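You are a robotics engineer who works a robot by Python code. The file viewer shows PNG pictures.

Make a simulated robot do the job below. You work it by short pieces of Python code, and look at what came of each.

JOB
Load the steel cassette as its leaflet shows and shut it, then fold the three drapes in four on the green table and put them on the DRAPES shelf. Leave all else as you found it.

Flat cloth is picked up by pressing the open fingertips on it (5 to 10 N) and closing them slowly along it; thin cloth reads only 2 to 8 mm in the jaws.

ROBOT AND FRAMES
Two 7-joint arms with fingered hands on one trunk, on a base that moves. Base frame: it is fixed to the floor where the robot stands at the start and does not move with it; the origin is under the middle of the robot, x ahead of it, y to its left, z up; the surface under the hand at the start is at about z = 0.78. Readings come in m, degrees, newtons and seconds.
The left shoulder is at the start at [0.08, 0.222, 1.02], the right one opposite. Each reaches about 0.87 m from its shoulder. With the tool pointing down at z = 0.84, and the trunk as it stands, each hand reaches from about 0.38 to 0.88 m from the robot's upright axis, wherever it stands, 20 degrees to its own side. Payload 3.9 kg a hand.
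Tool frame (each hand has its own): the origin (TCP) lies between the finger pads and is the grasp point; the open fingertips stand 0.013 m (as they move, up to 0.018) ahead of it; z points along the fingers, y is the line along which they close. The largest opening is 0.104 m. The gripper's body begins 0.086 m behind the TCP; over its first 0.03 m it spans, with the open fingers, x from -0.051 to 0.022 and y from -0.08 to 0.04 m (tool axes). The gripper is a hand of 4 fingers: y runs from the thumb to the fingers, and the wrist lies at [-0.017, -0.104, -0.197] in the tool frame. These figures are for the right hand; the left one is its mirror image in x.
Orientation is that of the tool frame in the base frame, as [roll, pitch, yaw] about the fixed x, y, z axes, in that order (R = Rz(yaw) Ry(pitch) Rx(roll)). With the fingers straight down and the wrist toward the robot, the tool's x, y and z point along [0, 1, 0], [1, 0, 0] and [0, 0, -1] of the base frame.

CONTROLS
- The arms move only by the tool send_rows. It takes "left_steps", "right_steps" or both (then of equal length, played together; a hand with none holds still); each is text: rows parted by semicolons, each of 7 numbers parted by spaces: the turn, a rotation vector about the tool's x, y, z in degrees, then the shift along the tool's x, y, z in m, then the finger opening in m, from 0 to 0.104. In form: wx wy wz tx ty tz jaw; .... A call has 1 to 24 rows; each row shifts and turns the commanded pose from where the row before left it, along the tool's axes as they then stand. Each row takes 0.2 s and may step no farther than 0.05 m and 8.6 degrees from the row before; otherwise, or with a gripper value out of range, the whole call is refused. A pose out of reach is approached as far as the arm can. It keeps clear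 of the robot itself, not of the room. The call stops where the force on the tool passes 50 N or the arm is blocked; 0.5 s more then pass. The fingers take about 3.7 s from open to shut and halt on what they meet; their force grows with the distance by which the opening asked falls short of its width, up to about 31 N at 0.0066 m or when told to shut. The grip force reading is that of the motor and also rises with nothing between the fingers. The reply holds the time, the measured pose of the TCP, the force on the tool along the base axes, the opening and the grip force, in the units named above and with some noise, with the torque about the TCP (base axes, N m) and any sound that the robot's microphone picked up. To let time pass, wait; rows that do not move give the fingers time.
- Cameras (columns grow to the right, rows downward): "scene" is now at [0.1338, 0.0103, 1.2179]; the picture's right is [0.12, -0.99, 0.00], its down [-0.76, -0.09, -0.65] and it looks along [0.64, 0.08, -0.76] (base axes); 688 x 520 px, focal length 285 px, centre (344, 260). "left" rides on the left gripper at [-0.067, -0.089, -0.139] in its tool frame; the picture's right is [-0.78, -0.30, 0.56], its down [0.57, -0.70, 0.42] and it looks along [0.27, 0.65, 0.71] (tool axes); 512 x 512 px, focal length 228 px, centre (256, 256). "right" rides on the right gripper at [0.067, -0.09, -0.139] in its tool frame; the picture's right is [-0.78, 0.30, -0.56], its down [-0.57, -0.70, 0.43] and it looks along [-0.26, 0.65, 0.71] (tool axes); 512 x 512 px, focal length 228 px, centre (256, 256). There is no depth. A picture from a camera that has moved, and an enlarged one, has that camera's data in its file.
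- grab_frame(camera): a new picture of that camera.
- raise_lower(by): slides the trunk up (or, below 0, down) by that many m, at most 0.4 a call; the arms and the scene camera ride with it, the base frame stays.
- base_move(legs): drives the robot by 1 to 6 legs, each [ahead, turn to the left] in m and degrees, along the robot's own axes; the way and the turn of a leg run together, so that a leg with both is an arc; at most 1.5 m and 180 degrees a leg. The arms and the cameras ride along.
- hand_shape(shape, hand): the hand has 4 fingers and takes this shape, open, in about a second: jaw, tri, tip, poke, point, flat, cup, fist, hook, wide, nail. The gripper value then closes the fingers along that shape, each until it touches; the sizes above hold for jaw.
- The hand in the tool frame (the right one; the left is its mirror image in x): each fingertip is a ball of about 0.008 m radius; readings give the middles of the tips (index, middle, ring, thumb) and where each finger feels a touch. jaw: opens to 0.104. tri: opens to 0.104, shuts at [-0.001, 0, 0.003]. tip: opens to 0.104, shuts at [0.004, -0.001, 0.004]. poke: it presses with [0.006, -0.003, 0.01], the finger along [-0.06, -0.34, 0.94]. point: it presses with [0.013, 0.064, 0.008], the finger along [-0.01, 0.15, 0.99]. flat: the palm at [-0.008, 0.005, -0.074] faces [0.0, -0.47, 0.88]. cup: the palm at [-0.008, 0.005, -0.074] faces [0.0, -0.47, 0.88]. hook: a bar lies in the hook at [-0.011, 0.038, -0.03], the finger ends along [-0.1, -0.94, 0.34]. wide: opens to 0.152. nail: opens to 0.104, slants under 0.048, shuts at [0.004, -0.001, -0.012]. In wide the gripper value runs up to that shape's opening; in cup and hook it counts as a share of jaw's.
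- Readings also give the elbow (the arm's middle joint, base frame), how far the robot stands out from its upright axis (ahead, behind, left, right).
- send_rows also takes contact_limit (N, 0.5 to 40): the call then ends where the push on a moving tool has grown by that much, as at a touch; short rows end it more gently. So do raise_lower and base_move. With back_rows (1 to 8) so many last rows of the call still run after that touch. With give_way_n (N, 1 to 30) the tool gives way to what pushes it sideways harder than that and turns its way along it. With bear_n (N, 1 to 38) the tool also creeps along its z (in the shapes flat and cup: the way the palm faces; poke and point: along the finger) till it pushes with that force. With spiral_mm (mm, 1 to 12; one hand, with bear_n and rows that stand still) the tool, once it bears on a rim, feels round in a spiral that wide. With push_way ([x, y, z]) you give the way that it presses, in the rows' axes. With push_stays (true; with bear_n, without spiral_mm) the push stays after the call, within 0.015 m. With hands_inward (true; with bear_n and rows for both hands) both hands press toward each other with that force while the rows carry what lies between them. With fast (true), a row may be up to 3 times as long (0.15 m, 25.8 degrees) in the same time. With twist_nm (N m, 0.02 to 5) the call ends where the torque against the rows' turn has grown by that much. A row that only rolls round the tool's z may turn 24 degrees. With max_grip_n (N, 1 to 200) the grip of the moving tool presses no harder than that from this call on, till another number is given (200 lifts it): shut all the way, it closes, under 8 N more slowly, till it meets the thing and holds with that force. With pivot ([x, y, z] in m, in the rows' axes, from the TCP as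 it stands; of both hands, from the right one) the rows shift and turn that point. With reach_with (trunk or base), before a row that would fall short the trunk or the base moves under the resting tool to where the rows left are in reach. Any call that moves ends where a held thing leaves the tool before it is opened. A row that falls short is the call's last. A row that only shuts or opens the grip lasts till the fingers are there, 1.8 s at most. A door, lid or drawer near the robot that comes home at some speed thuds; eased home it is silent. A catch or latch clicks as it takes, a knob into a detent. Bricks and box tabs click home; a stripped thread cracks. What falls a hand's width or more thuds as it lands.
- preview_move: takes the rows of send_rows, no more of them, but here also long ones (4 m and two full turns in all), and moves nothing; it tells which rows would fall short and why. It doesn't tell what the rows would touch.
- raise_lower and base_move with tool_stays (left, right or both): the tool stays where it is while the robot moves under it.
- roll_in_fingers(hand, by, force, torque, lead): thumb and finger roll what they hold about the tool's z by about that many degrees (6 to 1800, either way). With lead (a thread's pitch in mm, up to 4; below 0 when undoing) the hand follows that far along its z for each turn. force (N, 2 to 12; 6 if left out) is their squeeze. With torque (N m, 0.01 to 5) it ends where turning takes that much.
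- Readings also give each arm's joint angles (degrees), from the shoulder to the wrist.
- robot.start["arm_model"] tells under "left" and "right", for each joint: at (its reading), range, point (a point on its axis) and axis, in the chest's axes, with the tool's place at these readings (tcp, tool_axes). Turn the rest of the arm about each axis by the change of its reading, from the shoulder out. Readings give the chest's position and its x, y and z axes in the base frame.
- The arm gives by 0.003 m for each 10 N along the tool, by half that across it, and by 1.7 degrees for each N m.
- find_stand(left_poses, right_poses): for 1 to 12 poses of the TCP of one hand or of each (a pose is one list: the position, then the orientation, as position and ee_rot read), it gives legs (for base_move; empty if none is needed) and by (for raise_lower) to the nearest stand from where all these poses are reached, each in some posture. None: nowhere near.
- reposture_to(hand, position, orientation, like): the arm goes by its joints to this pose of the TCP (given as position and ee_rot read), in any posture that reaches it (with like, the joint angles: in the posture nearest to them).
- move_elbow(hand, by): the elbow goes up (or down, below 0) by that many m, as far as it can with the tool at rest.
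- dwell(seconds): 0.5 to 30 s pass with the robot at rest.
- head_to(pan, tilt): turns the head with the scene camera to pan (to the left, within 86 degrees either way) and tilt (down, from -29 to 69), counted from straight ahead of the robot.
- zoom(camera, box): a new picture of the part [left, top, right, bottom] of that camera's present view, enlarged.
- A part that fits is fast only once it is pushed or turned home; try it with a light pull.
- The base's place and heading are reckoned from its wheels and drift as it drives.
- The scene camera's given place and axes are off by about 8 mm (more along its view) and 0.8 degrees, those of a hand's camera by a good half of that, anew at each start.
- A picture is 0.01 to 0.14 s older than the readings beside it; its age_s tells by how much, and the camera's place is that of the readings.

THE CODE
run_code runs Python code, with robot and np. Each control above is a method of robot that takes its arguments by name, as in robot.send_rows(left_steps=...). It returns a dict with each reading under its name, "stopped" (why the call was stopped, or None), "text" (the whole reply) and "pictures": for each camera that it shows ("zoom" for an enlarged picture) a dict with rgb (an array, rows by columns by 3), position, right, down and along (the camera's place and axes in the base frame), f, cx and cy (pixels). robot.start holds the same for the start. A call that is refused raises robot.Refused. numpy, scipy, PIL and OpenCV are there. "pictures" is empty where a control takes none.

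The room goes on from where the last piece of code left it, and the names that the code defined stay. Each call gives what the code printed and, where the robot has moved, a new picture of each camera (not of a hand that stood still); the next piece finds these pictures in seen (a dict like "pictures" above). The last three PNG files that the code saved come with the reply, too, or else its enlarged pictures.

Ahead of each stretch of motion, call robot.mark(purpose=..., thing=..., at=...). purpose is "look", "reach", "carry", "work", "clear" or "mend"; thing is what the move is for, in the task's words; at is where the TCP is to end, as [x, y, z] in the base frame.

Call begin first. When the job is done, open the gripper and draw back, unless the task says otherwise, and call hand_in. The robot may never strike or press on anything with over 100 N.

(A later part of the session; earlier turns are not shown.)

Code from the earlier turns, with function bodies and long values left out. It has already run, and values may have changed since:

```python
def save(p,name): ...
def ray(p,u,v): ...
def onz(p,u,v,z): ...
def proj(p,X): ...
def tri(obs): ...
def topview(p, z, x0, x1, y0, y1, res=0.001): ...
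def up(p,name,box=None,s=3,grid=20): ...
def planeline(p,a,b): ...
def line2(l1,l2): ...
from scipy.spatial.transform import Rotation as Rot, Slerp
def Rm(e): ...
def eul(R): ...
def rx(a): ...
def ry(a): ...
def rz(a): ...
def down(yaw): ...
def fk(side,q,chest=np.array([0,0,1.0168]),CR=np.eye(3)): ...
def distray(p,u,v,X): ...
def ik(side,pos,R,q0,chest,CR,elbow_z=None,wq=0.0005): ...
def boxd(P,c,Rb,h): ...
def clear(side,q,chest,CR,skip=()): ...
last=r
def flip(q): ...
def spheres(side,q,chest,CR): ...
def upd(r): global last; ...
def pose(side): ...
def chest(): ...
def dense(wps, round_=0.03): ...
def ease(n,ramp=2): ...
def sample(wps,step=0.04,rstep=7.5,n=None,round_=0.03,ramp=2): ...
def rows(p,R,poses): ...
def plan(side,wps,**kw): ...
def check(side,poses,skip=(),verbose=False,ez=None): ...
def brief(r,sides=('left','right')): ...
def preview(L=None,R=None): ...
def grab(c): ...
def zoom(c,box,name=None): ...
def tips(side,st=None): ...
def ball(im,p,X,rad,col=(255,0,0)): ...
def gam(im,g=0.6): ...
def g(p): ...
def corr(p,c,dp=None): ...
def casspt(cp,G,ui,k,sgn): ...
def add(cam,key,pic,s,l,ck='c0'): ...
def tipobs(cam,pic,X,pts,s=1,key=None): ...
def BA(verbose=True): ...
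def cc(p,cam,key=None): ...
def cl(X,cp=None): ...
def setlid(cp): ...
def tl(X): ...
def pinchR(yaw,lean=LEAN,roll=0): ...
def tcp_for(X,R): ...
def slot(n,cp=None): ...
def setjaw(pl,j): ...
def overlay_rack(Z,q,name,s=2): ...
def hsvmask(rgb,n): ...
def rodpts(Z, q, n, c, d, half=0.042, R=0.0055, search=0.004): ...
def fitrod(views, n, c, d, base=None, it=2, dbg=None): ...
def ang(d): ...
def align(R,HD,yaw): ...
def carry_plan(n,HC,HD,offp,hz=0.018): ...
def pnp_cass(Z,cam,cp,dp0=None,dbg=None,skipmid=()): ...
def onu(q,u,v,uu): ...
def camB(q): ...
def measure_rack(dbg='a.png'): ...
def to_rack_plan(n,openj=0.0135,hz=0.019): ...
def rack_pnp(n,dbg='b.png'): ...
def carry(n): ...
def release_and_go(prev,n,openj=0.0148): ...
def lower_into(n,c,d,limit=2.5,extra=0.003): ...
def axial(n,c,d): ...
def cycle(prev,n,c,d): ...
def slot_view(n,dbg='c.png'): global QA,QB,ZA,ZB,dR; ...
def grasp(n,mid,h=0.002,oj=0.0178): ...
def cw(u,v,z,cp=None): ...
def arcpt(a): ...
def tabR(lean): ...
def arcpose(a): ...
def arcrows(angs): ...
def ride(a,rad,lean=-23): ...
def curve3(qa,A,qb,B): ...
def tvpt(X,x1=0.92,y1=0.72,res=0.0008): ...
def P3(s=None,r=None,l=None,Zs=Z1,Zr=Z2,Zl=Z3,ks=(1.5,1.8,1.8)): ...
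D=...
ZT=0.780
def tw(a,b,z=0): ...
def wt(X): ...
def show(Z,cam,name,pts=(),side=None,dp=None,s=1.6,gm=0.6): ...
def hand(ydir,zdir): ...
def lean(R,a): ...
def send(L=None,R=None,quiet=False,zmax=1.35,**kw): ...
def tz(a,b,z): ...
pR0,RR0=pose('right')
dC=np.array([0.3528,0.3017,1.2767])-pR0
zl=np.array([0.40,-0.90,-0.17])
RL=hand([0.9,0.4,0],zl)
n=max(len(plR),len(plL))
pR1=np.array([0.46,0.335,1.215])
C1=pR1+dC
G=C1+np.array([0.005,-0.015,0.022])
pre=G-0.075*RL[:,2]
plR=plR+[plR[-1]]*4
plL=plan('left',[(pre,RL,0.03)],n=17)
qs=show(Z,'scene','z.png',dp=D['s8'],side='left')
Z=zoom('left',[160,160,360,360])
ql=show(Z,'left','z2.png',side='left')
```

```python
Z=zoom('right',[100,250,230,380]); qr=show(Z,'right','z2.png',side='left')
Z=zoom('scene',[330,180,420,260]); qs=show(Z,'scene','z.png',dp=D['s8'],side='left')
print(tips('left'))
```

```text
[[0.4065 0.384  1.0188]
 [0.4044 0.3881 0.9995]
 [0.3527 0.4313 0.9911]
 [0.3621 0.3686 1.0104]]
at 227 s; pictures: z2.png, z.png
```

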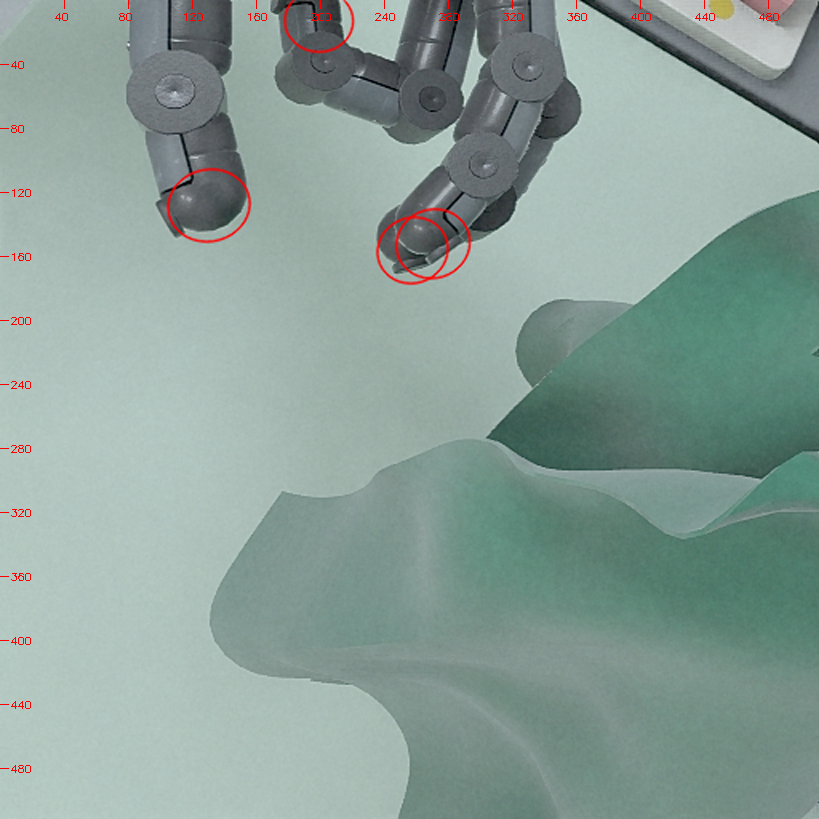

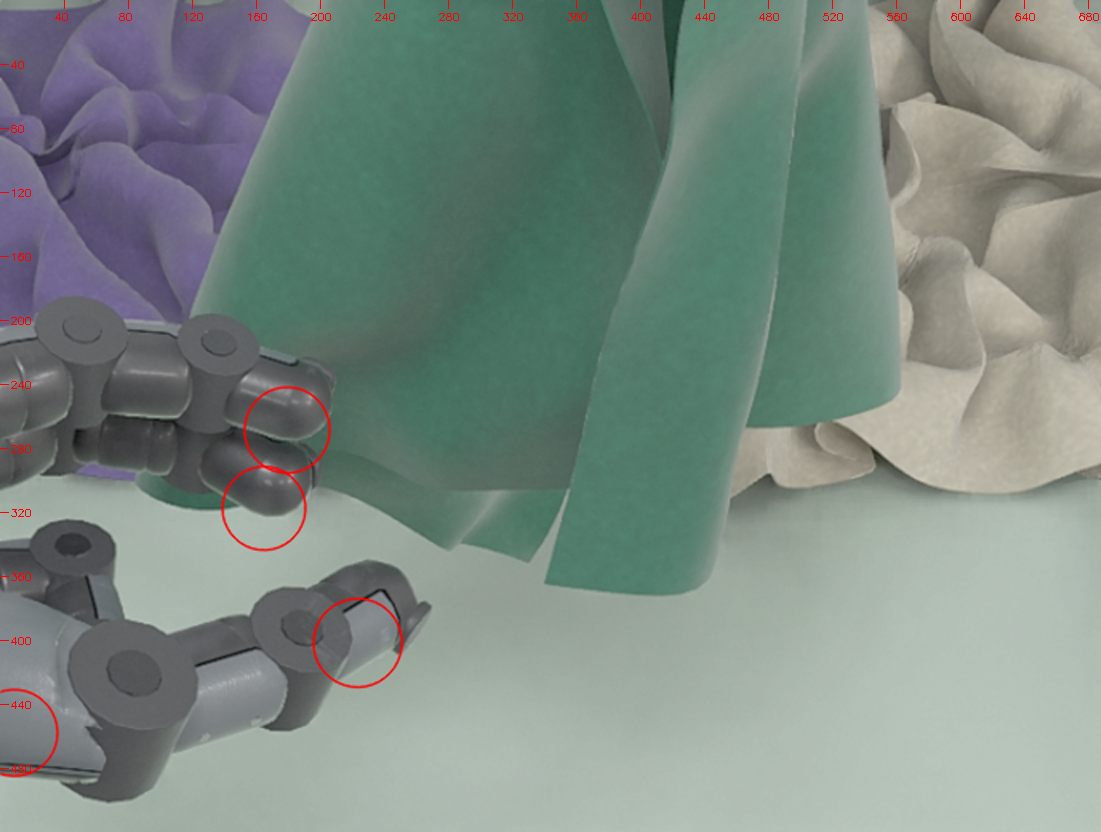

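```python
Cm=tri([(qs,341,364),(qr,176,307)]); Im=tri([(qs,182,250),(qr,266,141)]); Tm=tri([(qs,236,373),(qr,132,123)])
T=tips('left'); print(Cm,Im,Tm); print(Im[0]-T[0],Tm[0]-T[3])
print(curve3(qs,[(380,369),(415,372),(440,364)],qr,[(176,307),(150,345),(133,378),(135,402),(155,419),(180,424)]))
print(curve3(qs,[(350,325),(360,280),(372,230),(390,180)],qr,[(176,307),(205,311),(228,304),(240,292),(290,273),(310,278),(340,298)]))
print(curve3(qs,[(290,306),(330,306),(200,270)],qr,[(304,273),(330,242),(395,190),(450,145),(510,118)]))
```

```text
(array([0.4116, 0.3323, 0.9744]), [0.0004, 0.0004]) (array([0.4026, 0.3825, 1.0302]), [0.0007, 0.0007]) (array([0.3623, 0.3655, 1.0231]), [0.0001, 0.0001])
[-0.004  -0.0014  0.0114] [ 0.0002 -0.0031  0.0127]
[[0.4117 0.3193 0.9725]
 [0.4388 0.3042 0.9418]
 [0.4187 0.2999 0.9688]]
[[0.4147 0.3304 0.9892]
 [0.4191 0.3287 1.0049]
 [0.4205 0.3268 1.025 ]
 [0.4203 0.3235 1.0454]]
[[0.4423 0.3569 0.975 ]
 [0.4381 0.3487 0.9846]
 [0.4487 0.3791 0.9762]]
at 227 s; pictures: none, as the robot has not moved
```

```python
G=np.array([0.415,0.317,0.986])
pl=plan('left',[([0.410,0.356,0.990],RL,0.028),(G,RL,0.026)],step=0.015,round_=0.015)
print(len(pl)); r=send(L=pl)
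Z=zoom('left',[190,230,350,390]); ql=show(Z,'left','z3.png',side='left')
Z=zoom('right',[100,270,230,400]); qr=show(Z,'right','z2.png',side='left')
Z=zoom('scene',[330,180,420,260]); qs=show(Z,'scene','z.png',dp=D['s8'])
```

```text
8
t=229.4 stop=None
 left p=[0.4147, 0.3166, 0.9859] rot=[-178.2, 80.3, 115.9] F=[0.1, -0.7, 1.6] M=[0.2, 0.17, 0.1] open=0.0266 grip=0.1 q=[-8.1, 0.8, -38.3, 113.8, -10.2, -25.0, 90.1] elbow=[-0.0761, 0.5751, 0.9251]
  | left joints allow a turn about the tool's z of: [330.0, -20.0]
at 230 s; pictures: scene, left, z3.png, z2.png, z.png
```

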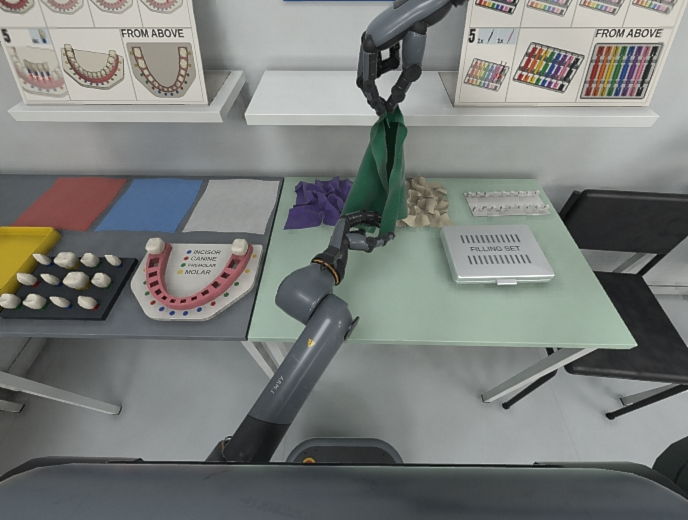

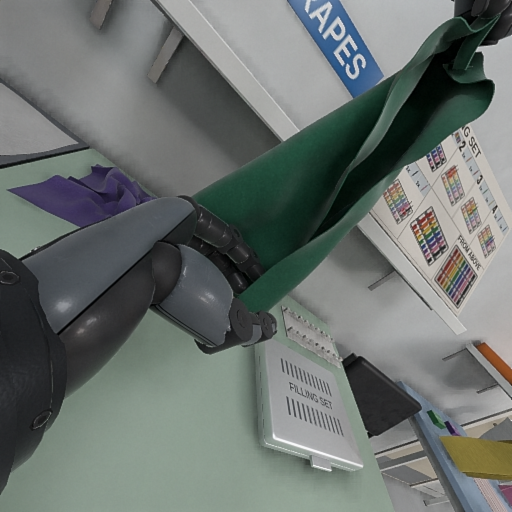

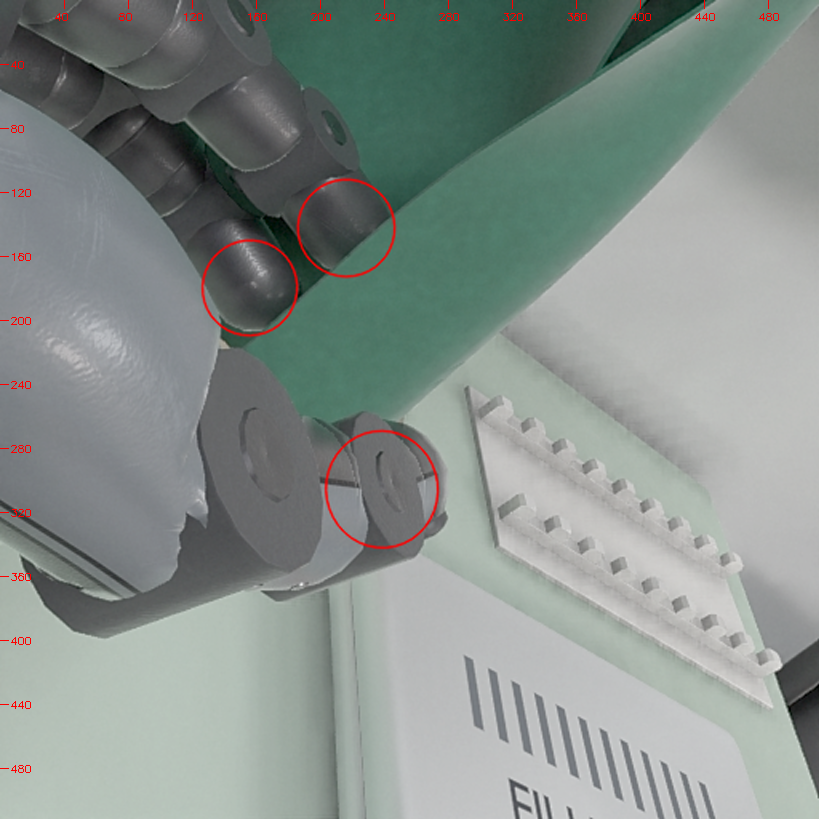

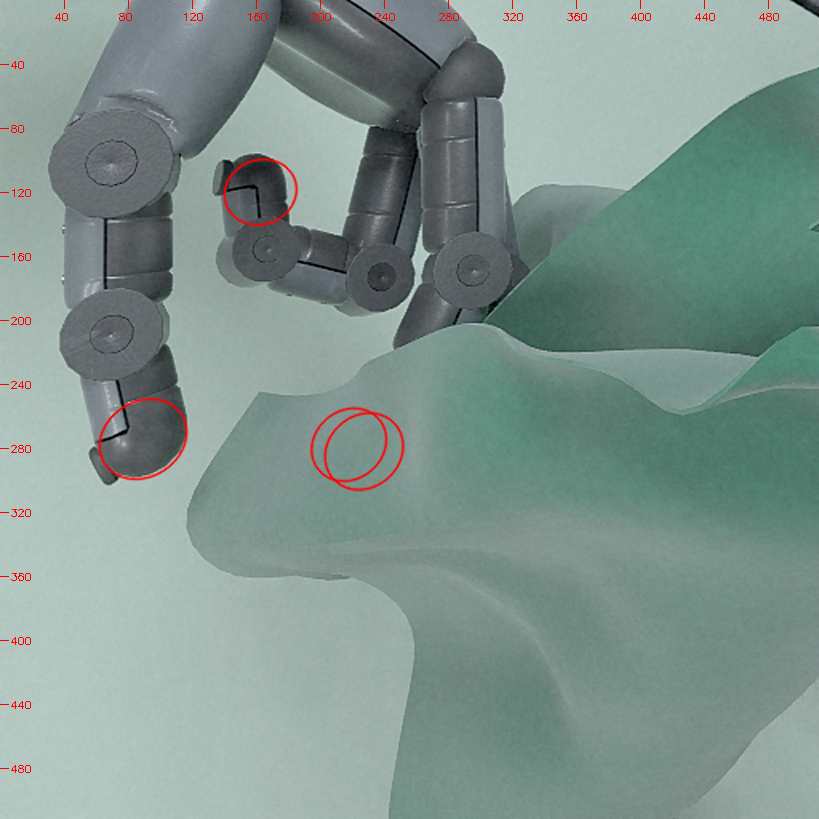

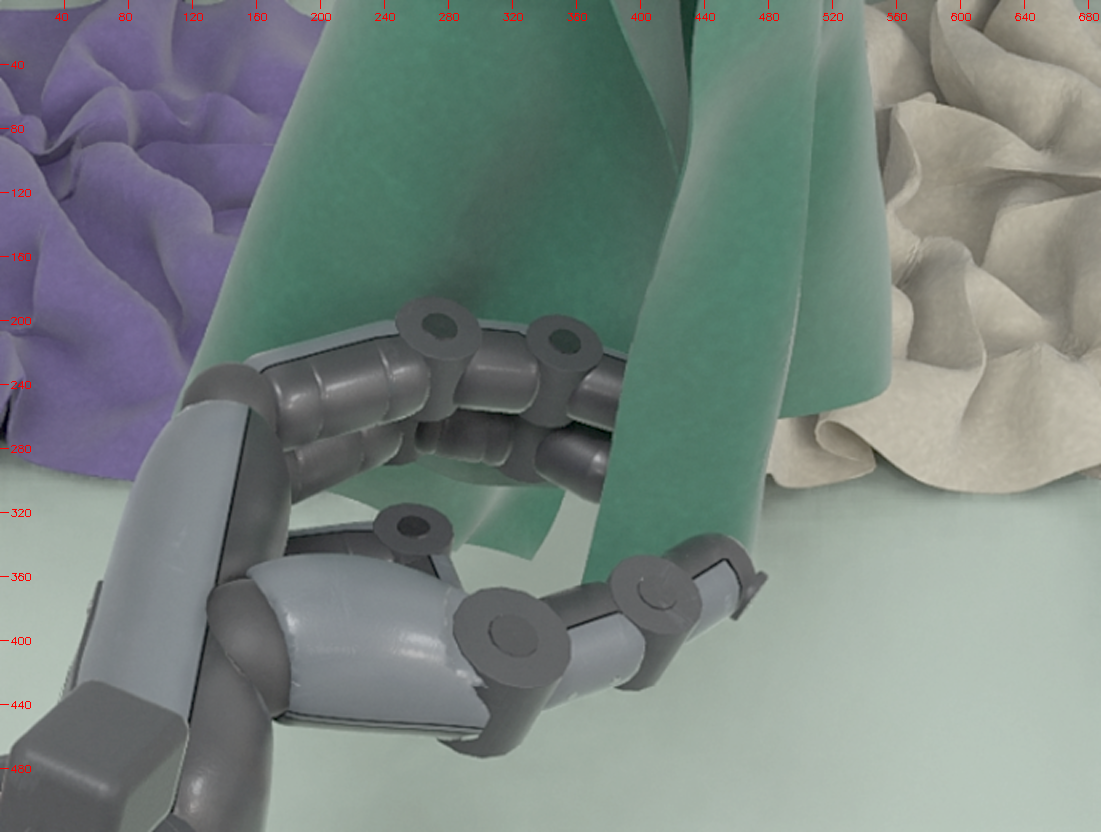

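```python
G2=G+np.array([-0.001,-0.009,0.0])
r=send(L=[(G+0.5*(G2-G),RL,0.022),(G2,RL,0.014),(G2,RL,0.0),(G2,RL,0.0)],max_grip_n=12)
print(last['left_fingertips'])
Z=zoom('left',[190,230,350,390]); ql=show(Z,'left','z3.png',side='left')
Z=zoom('right',[100,270,230,400]); qr=show(Z,'right','z2.png',side='left')
Z=zoom('scene',[330,180,420,260]); qs=show(Z,'scene','z.png',dp=D['s8'])
```

```text
t=232.5 stop=None
 left p=[0.4138, 0.3081, 0.9861] rot=[-178.3, 80.3, 115.3] F=[0.2, -0.6, 1.5] M=[0.18, 0.14, 0.06] open=0.0 grip=12.1 q=[-7.9, 0.0, -38.9, 113.1, -10.6, -25.1, 89.8] elbow=[-0.075, 0.5701, 0.926]
  | left_mean force: [0.21, -0.55, 1.59]
  | right_mean force: [0.12, 0.12, -0.32]
  | left joints allow a turn about the tool's z of: [320.0, -10.0]
[[-0.0072, 0.0052, 0.0047], [0.0111, 0.0037, 0.0038], [0.0298, -0.0063, -0.061], [0.0011, -0.01, 0.0036]]
at 234 s; pictures: scene, left, z3.png, z2.png, z.png
```

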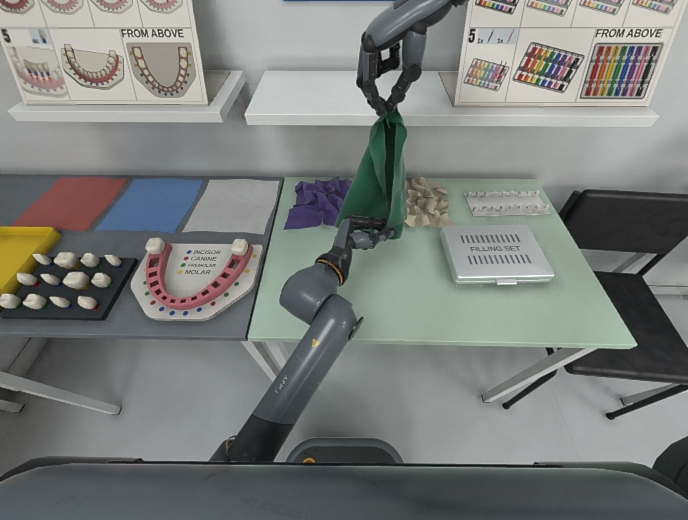

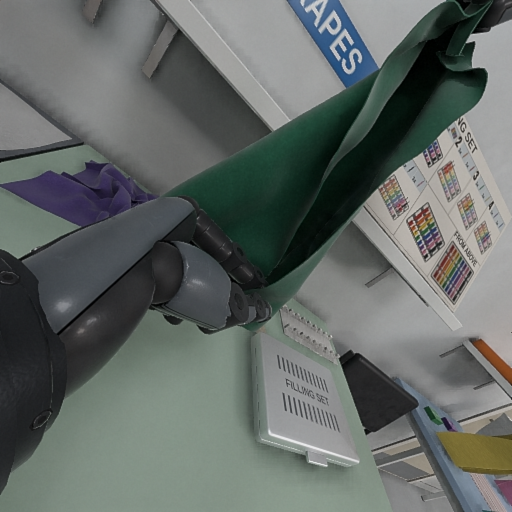

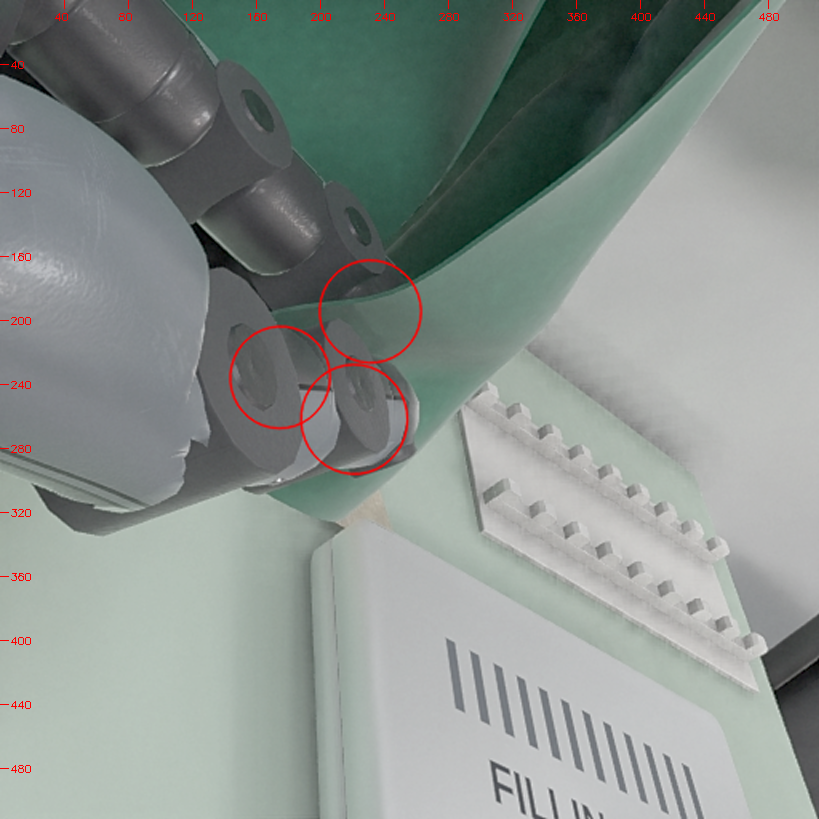

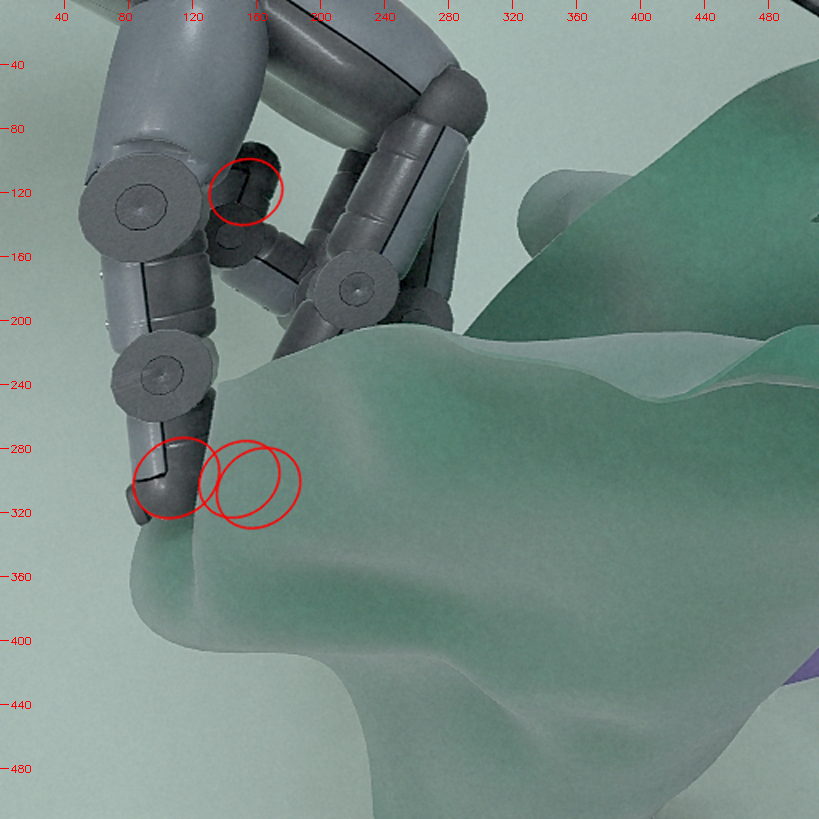

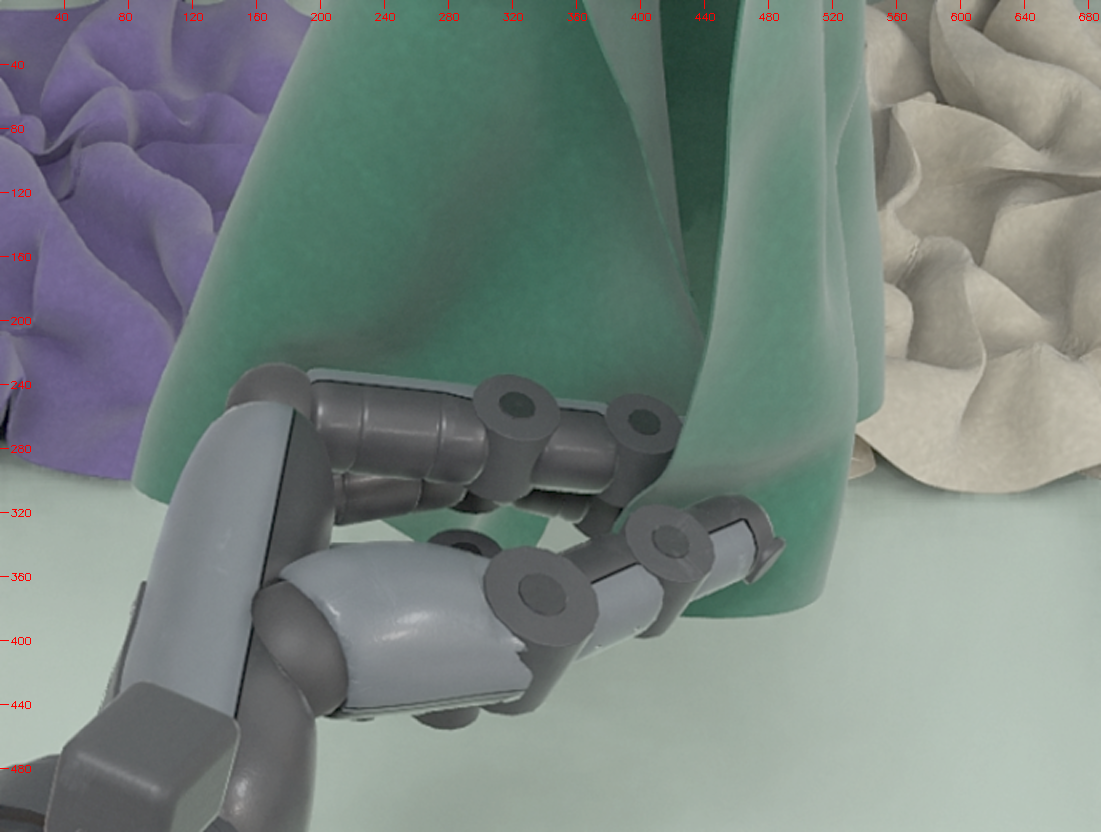

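```python
pL,RL0=pose('left'); pR,RR0=pose('right')
def two(fL,fR,n,ramp=2):
    s=ease(n,ramp); return [fL(t) for t in s],[fR(t) for t in s]
def slerp(Ra,Rb,t): return Slerp([0,1],Rot.from_matrix([Ra,Rb]))(float(np.clip(t,0,1))).as_matrix()
try: Rot
except NameError:
    from scipy.spatial.transform import Rotation as Rot
eL=tz(0.16,0.115,1.115); eR=tz(0.16,0.343,1.115); print(eL,eR)
m0=(pL+pR)/2; m1=(eL+eR)/2; d0=pR-pL; d1=eR-eL
def dd(t):
    om=np.arccos(d0@d1/np.linalg.norm(d0)/np.linalg.norm(d1))
    v=(np.sin((1-t)*om)*d0+np.sin(t*om)*d1)/np.sin(om); return v*(1-0.06*np.sin(np.pi*t))
RLe=lean(down(75),-12); RRe=lean(down(85),-12)
plL,plR=two(lambda t:(m0+(m1-m0)*t-dd(t)/2,slerp(RL0,RLe,t),0.0),lambda t:(m0+(m1-m0)*t+dd(t)/2,slerp(RR0,RRe,t),0.0),17)
check('left',plL); check('right',plR); preview(L=plL,R=plR)
```

```text
[0.4148 0.5025 1.115 ] [0.4267 0.2748 1.115 ]
end q [ 41.  55. -31. 136.  41. -86.  48.] {'table': (0.168, 'hand', 0), 'shelf': (0.176, 'hand', 13), 'shelf2': (0.218, 'hand', 14), 'wall': (0.402, 'hand', 15), 'cass': (0.274, 'hand', 0), 'model': (0.176, 'fore', 4), 'leaflet': (0.322, 'hand', 0)}
end q [ 113.   78. -107.  140.   51.  -70.  105.] {'table': (0.352, 'hand', 16), 'shelf': (0.179, 'hand', 11), 'shelf2': (0.34, 'hand', 0), 'wall': (0.361, 'wrist', 0), 'cass': (0.348, 'hand', 16), 'model': (0.463, 'cam', 16), 'leaflet': (0.166, 'wrist', 0)}
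every row is in reach
left fingertips at the last pose, as now bent (base frame): [[0.418, 0.494, 1.112], [0.421, 0.512, 1.114], [0.404, 0.532, 1.18], [0.406, 0.506, 1.11]]
right fingertips at the last pose, as now bent (base frame): [[0.435, 0.281, 1.114], [0.434, 0.263, 1.115], [0.407, 0.245, 1.177], [0.422, 0.276, 1.113]]
at 237 s; pictures: scene
```

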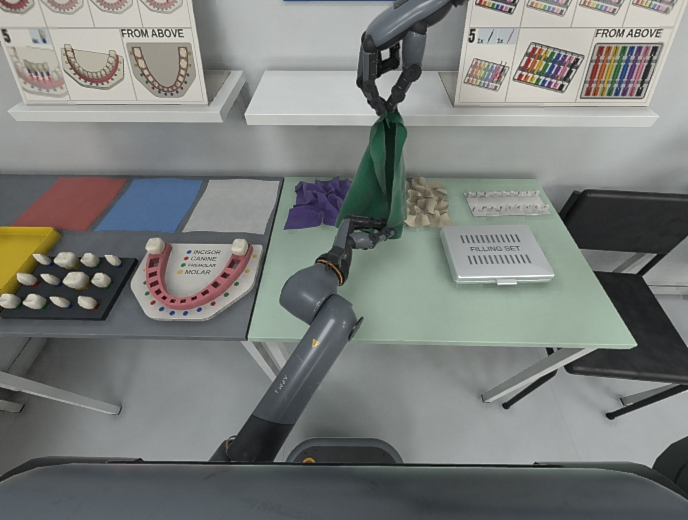

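```python
robot.mark(purpose='work',thing='green drape',at=list(eL))
r=send(L=plL,R=plR)
Z=zoom('scene',[230,60,480,310]); qs=show(Z,'scene','z.png',dp=D['s8'])
```

```text
t=241.1 stop=None
 left p=[0.4144, 0.5022, 1.1165] rot=[168.3, -3.4, 75.4] F=[-0.2, -0.2, 0.0] M=[0.01, -0.06, 0.0] open=0.0 grip=12.3 q=[42.3, 56.9, -32.2, 136.1, 41.3, -85.3, 49.9] elbow=[0.118, 0.81, 1.1239]
 right p=[0.426, 0.275, 1.1156] rot=[168.0, -1.3, 85.2] F=[0.1, 0.8, -0.2] M=[-0.07, 0.0, -0.06] open=0.0047 grip=11.8 q=[116.0, 78.3, -110.5, 140.0, 50.9, -68.4, 105.8] elbow=[0.1489, -0.0469, 1.375]
  | left joints allow a turn about the tool's z of: [230.0, -90.0]
  | right joints allow a turn about the tool's z of: [80.0, -60.0]
at 241 s; pictures: scene, right, left, z.png
```

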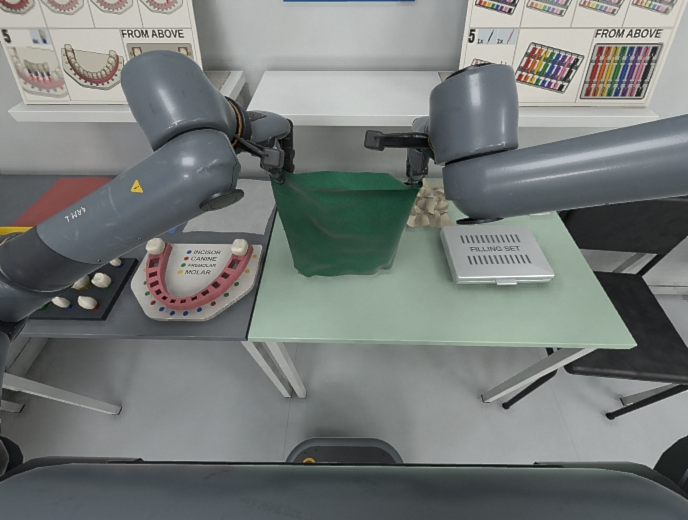

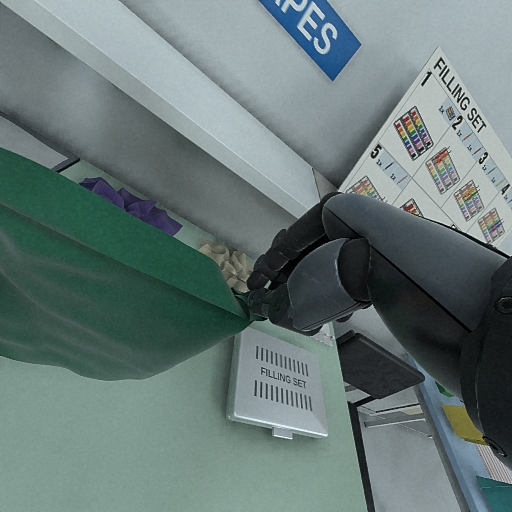

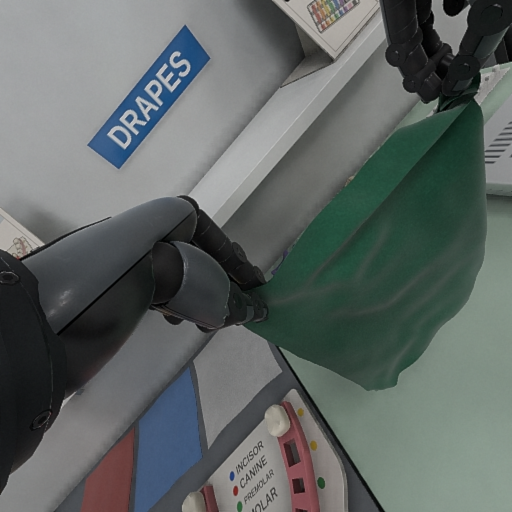

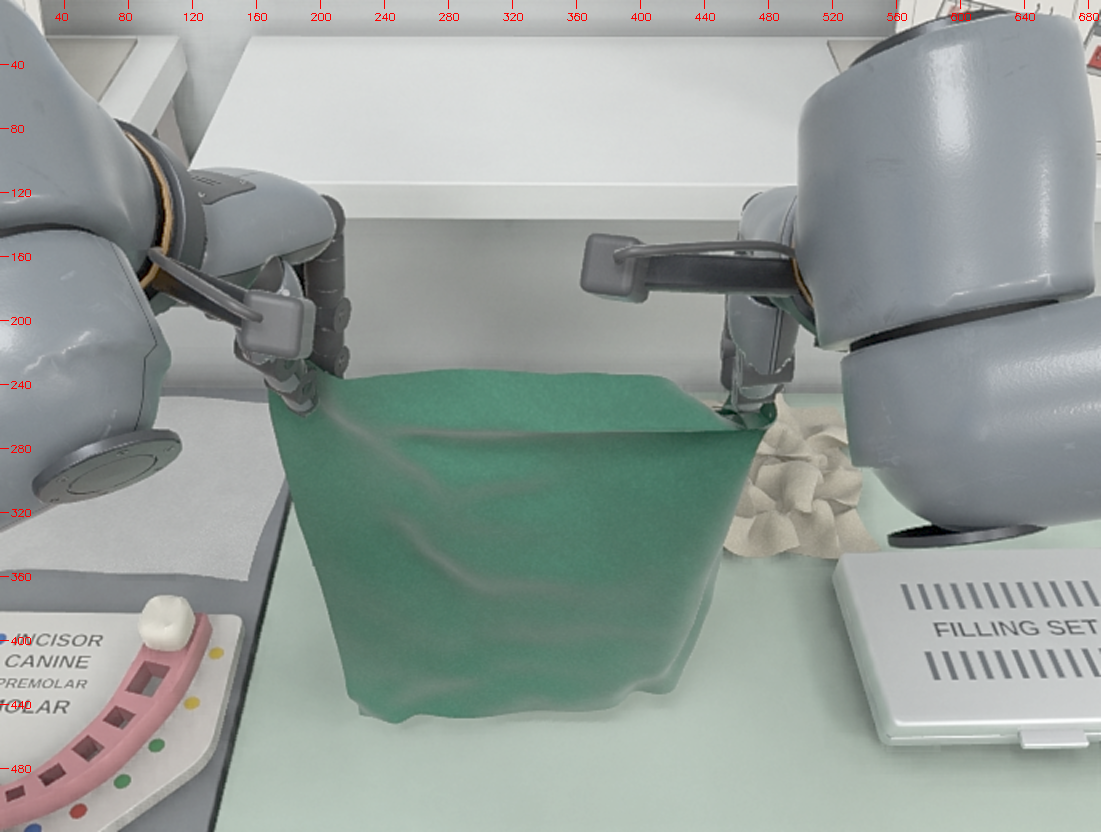

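```python
Z=zoom('right',[0,150,300,450]); qr=show(Z,'right','z2.png',gm=0.5)
Z=zoom('left',[230,60,512,400]); ql=show(Z,'left','z3.png',gm=0.5)
Z=zoom('right',[190,250,290,350]); qr2=show(Z,'right','z4.png',gm=0.5)
for uv in [(224,446),(245,450),(330,446),(420,432)]:
    print(uv,[wt(onz(qs,*uv,z)).round(3).tolist() for z in (0.82,0.85)])
```

```text
(224, 446) [[0.154, 0.102, 0.04], [0.133, 0.109, 0.07]]
(245, 450) [[0.148, 0.128, 0.04], [0.128, 0.134, 0.07]]
(330, 446) [[0.155, 0.232, 0.04], [0.135, 0.232, 0.07]]
(420, 432) [[0.178, 0.343, 0.04], [0.156, 0.337, 0.07]]
at 246 s; pictures: z2.png, z3.png, z4.png
```

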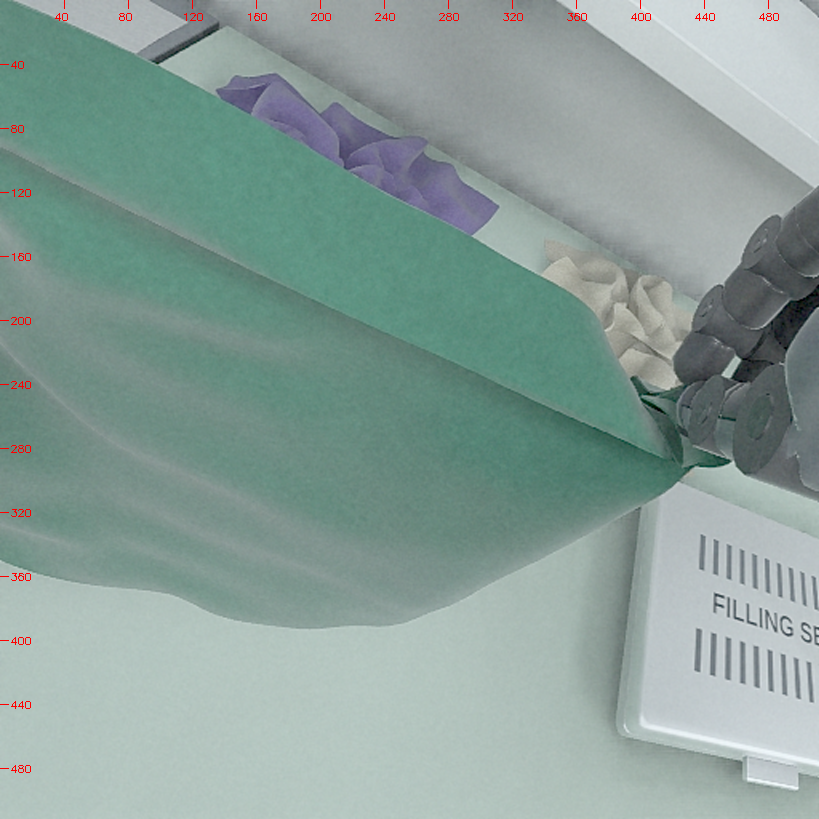

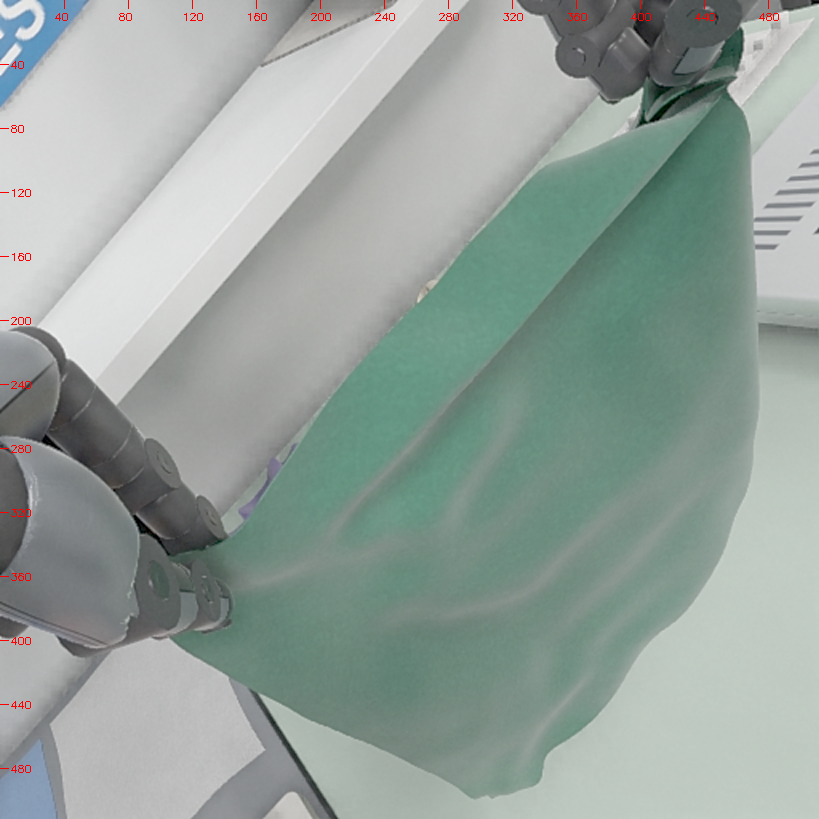

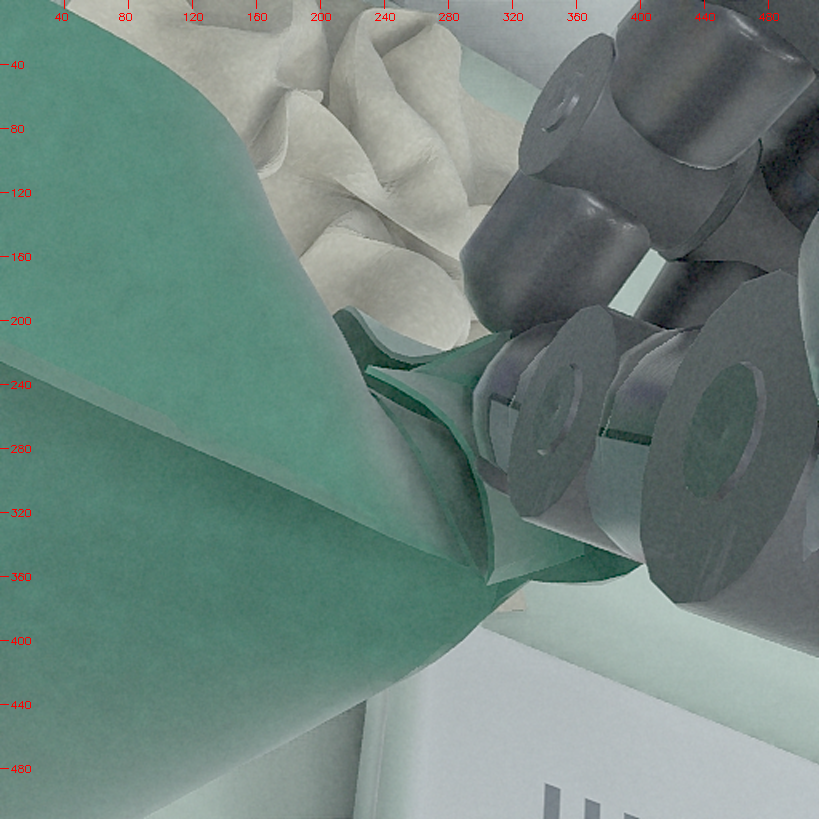

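```python
RLe=lean(down(52),-12); RRe=lean(down(50),-12)
def pair(a,bl,w,z): return tz(a,bl,z),tz(a,bl+w,z)
def both(wl,wr,step=0.03,**kw):
    n=max(len(plan('left',wl,step=step,**kw)),len(plan('right',wr,step=step,**kw)))
    return plan('left',wl,n=n,step=step,**kw),plan('right',wr,n=n,step=step,**kw)
W=[pair(0.325,0.185,0.234,1.085),pair(0.325,0.17,0.234,1.045),pair(0.29,0.11,0.234,1.015)]
plL,plR=both([(w[0],RLe,0) for w in W],[(w[1],RRe,0) for w in W],step=0.025)
print(len(plL),[round(float(np.linalg.norm(a[0]-b[0])),3) for a,b in zip(plL,plR)])
check('left',plL); check('right',plR); preview(L=plL,R=plR)
```

```text
14 [0.228, 0.228, 0.229, 0.23, 0.231, 0.231, 0.232, 0.233, 0.234, 0.234, 0.234, 0.234, 0.234, 0.234]
end q [ 47.  49. -41. 103.  54. -58.  10.] {'table': (0.253, 'hand', 13), 'shelf': (0.008, 'hand', 8), 'shelf2': (0.127, 'hand', 13), 'wall': (0.238, 'hand', 8), 'cass': (0.403, 'hand', 9), 'model': (0.223, 'elbow', 10), 'leaflet': (0.261, 'hand', 8)}
end q [ 103.   48. -111.  103.   58.  -76.  132.] {'table': (0.249, 'hand', 13), 'shelf': (0.025, 'hand', 8), 'shelf2': (0.274, 'cam', 13), 'wall': (0.255, 'hand', 8), 'cass': (0.249, 'hand', 12), 'model': (0.373, 'cam', 13), 'leaflet': (0.053, 'hand', 8)}
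every row is in reach
left fingertips at the last pose, as now bent (base frame): [[0.545, 0.506, 1.01], [0.556, 0.519, 1.012], [0.545, 0.54, 1.082], [0.539, 0.521, 1.01]]
right fingertips at the last pose, as now bent (base frame): [[0.568, 0.281, 1.014], [0.555, 0.268, 1.012], [0.522, 0.26, 1.073], [0.553, 0.284, 1.013]]
at 247 s; pictures: scene
```

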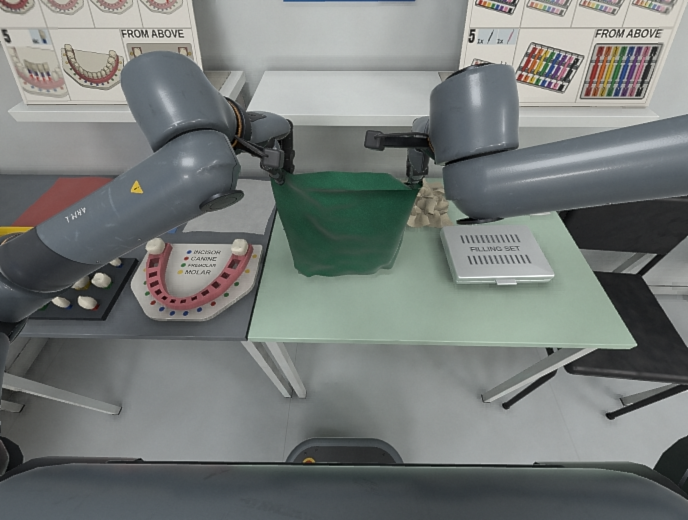

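```python
RLe=lean(down(55),-18); RRe=lean(down(52),-18)
W=[pair(0.305,0.185,0.234,1.085),pair(0.31,0.17,0.234,1.045),pair(0.28,0.11,0.234,1.015)]
plL,plR=both([(w[0],RLe,0) for w in W],[(w[1],RRe,0) for w in W],step=0.025)
wl=check('left',plL); wr=check('right',plR)
assert wl['shelf'][0]>0.02 and wr['shelf'][0]>0.02
robot.mark(purpose='work',thing='green drape',at=list(W[-1][0]))
r=send(L=plL,R=plR)
Z=zoom('scene',[260,120,460,300]); qs=show(Z,'scene','z.png',dp=D['s8'])
```

```text
end q [ 42.  52. -42. 110.  43. -53.  19.] {'table': (0.254, 'hand', 12), 'shelf': (0.031, 'hand', 8), 'shelf2': (0.134, 'hand', 12), 'wall': (0.261, 'hand', 8), 'cass': (0.406, 'hand', 8), 'model': (0.218, 'elbow', 9), 'leaflet': (0.267, 'hand', 7)}
end q [ 102.   51. -112.  109.   48.  -78.  138.] {'table': (0.249, 'hand', 12), 'shelf': (0.047, 'hand', 8), 'shelf2': (0.287, 'cam', 12), 'wall': (0.277, 'hand', 8), 'cass': (0.25, 'hand', 10), 'model': (0.367, 'cam', 12), 'leaflet': (0.074, 'hand', 7)}
t=250.5 stop=None
 left p=[0.5347, 0.514, 1.0153] rot=[165.1, -10.4, 56.4] F=[-0.1, -0.5, 0.0] M=[0.03, -0.04, 0.02] open=0.0 grip=12.5 q=[42.6, 52.7, -42.7, 109.8, 42.7, -52.9, 19.2] elbow=[0.1269, 0.7939, 1.1062]
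 right p=[0.5472, 0.28, 1.015] rot=[165.6, -10.8, 53.5] F=[0.1, 0.9, 0.0] M=[-0.06, 0.02, -0.08] open=0.0047 grip=12.4 q=[102.0, 50.7, -112.2, 109.2, 48.4, -77.8, 137.6] elbow=[0.2461, 0.0498, 1.32]
  | left joints allow a turn about the tool's z of: [190.0, -90.0]
  | right joints allow a turn about the tool's z of: [60.0, -360.0]
at 251 s; pictures: scene, right, left, z.png
```

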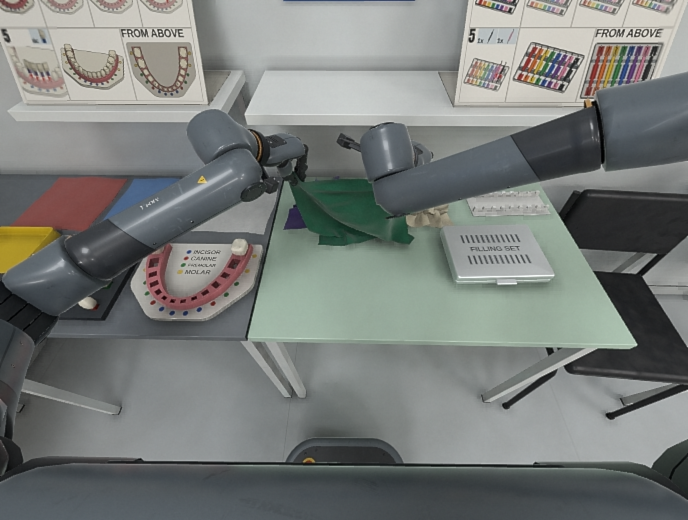

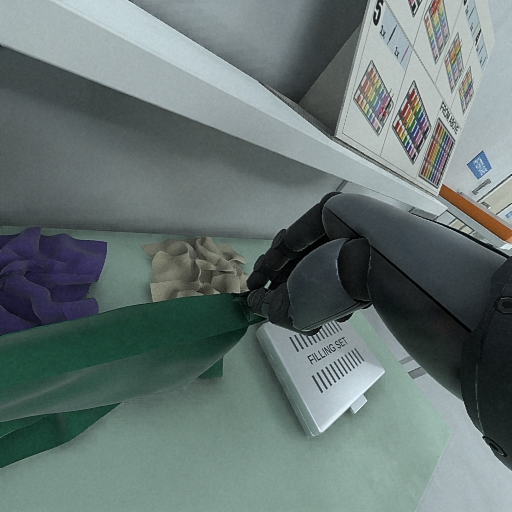

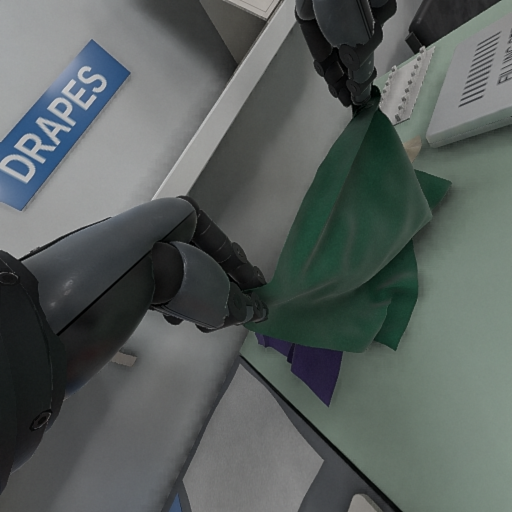

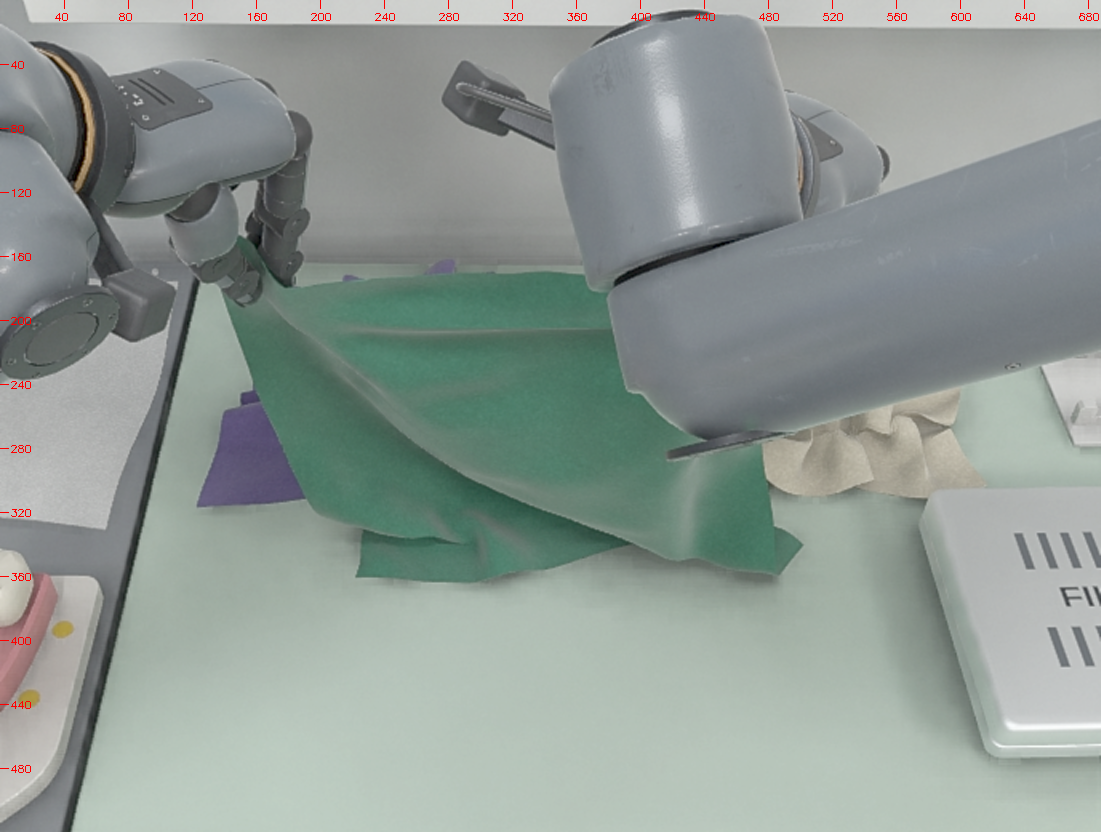

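```python
print([wt(onz(qs,*uv,ZT+0.004)).round(3).tolist() for uv in [(222,360),(501,340),(485,360)]])
RLe=lean(down(60),-20); RRe=lean(down(50),-20)
W=[pair(0.21,0.14,0.234,1.025),pair(0.09,0.14,0.234,0.93),pair(0.02,0.135,0.236,0.822)]
plL,plR=both([(w[0],RLe,0) for w in W],[(w[1],RRe,0) for w in W],step=0.028)
print(len(plL)); wl=check('left',plL); wr=check('right',plR); preview(L=plL,R=plR)
```

```text
[[0.283, 0.142, 0.004], [0.313, 0.426, 0.004], [0.286, 0.406, 0.004]]
15
end q [ -9.  51. -53. 129. -26. -42.  48.] {'table': (0.061, 'hand', 14), 'shelf': (0.066, 'hand', 0), 'shelf2': (0.141, 'hand', 0), 'wall': (0.295, 'hand', 0), 'cass': (0.362, 'hand', 12), 'model': (0.119, 'hand', 14), 'leaflet': (0.341, 'hand', 1)}
end q [  69.   47. -126.  133.   12. -106.  172.] {'table': (0.055, 'hand', 14), 'shelf': (0.083, 'hand', 0), 'shelf2': (0.295, 'cam', 0), 'wall': (0.311, 'hand', 0), 'cass': (0.153, 'hand', 12), 'model': (0.282, 'cam', 14), 'leaflet': (0.14, 'hand', 0)}
every row is in reach
left fingertips at the last pose, as now bent (base frame): [[0.277, 0.466, 0.817], [0.287, 0.481, 0.821], [0.264, 0.503, 0.887], [0.272, 0.481, 0.816]]
right fingertips at the last pose, as now bent (base frame): [[0.298, 0.24, 0.823], [0.286, 0.227, 0.82], [0.244, 0.22, 0.875], [0.284, 0.243, 0.82]]
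at 254 s; pictures: scene
```

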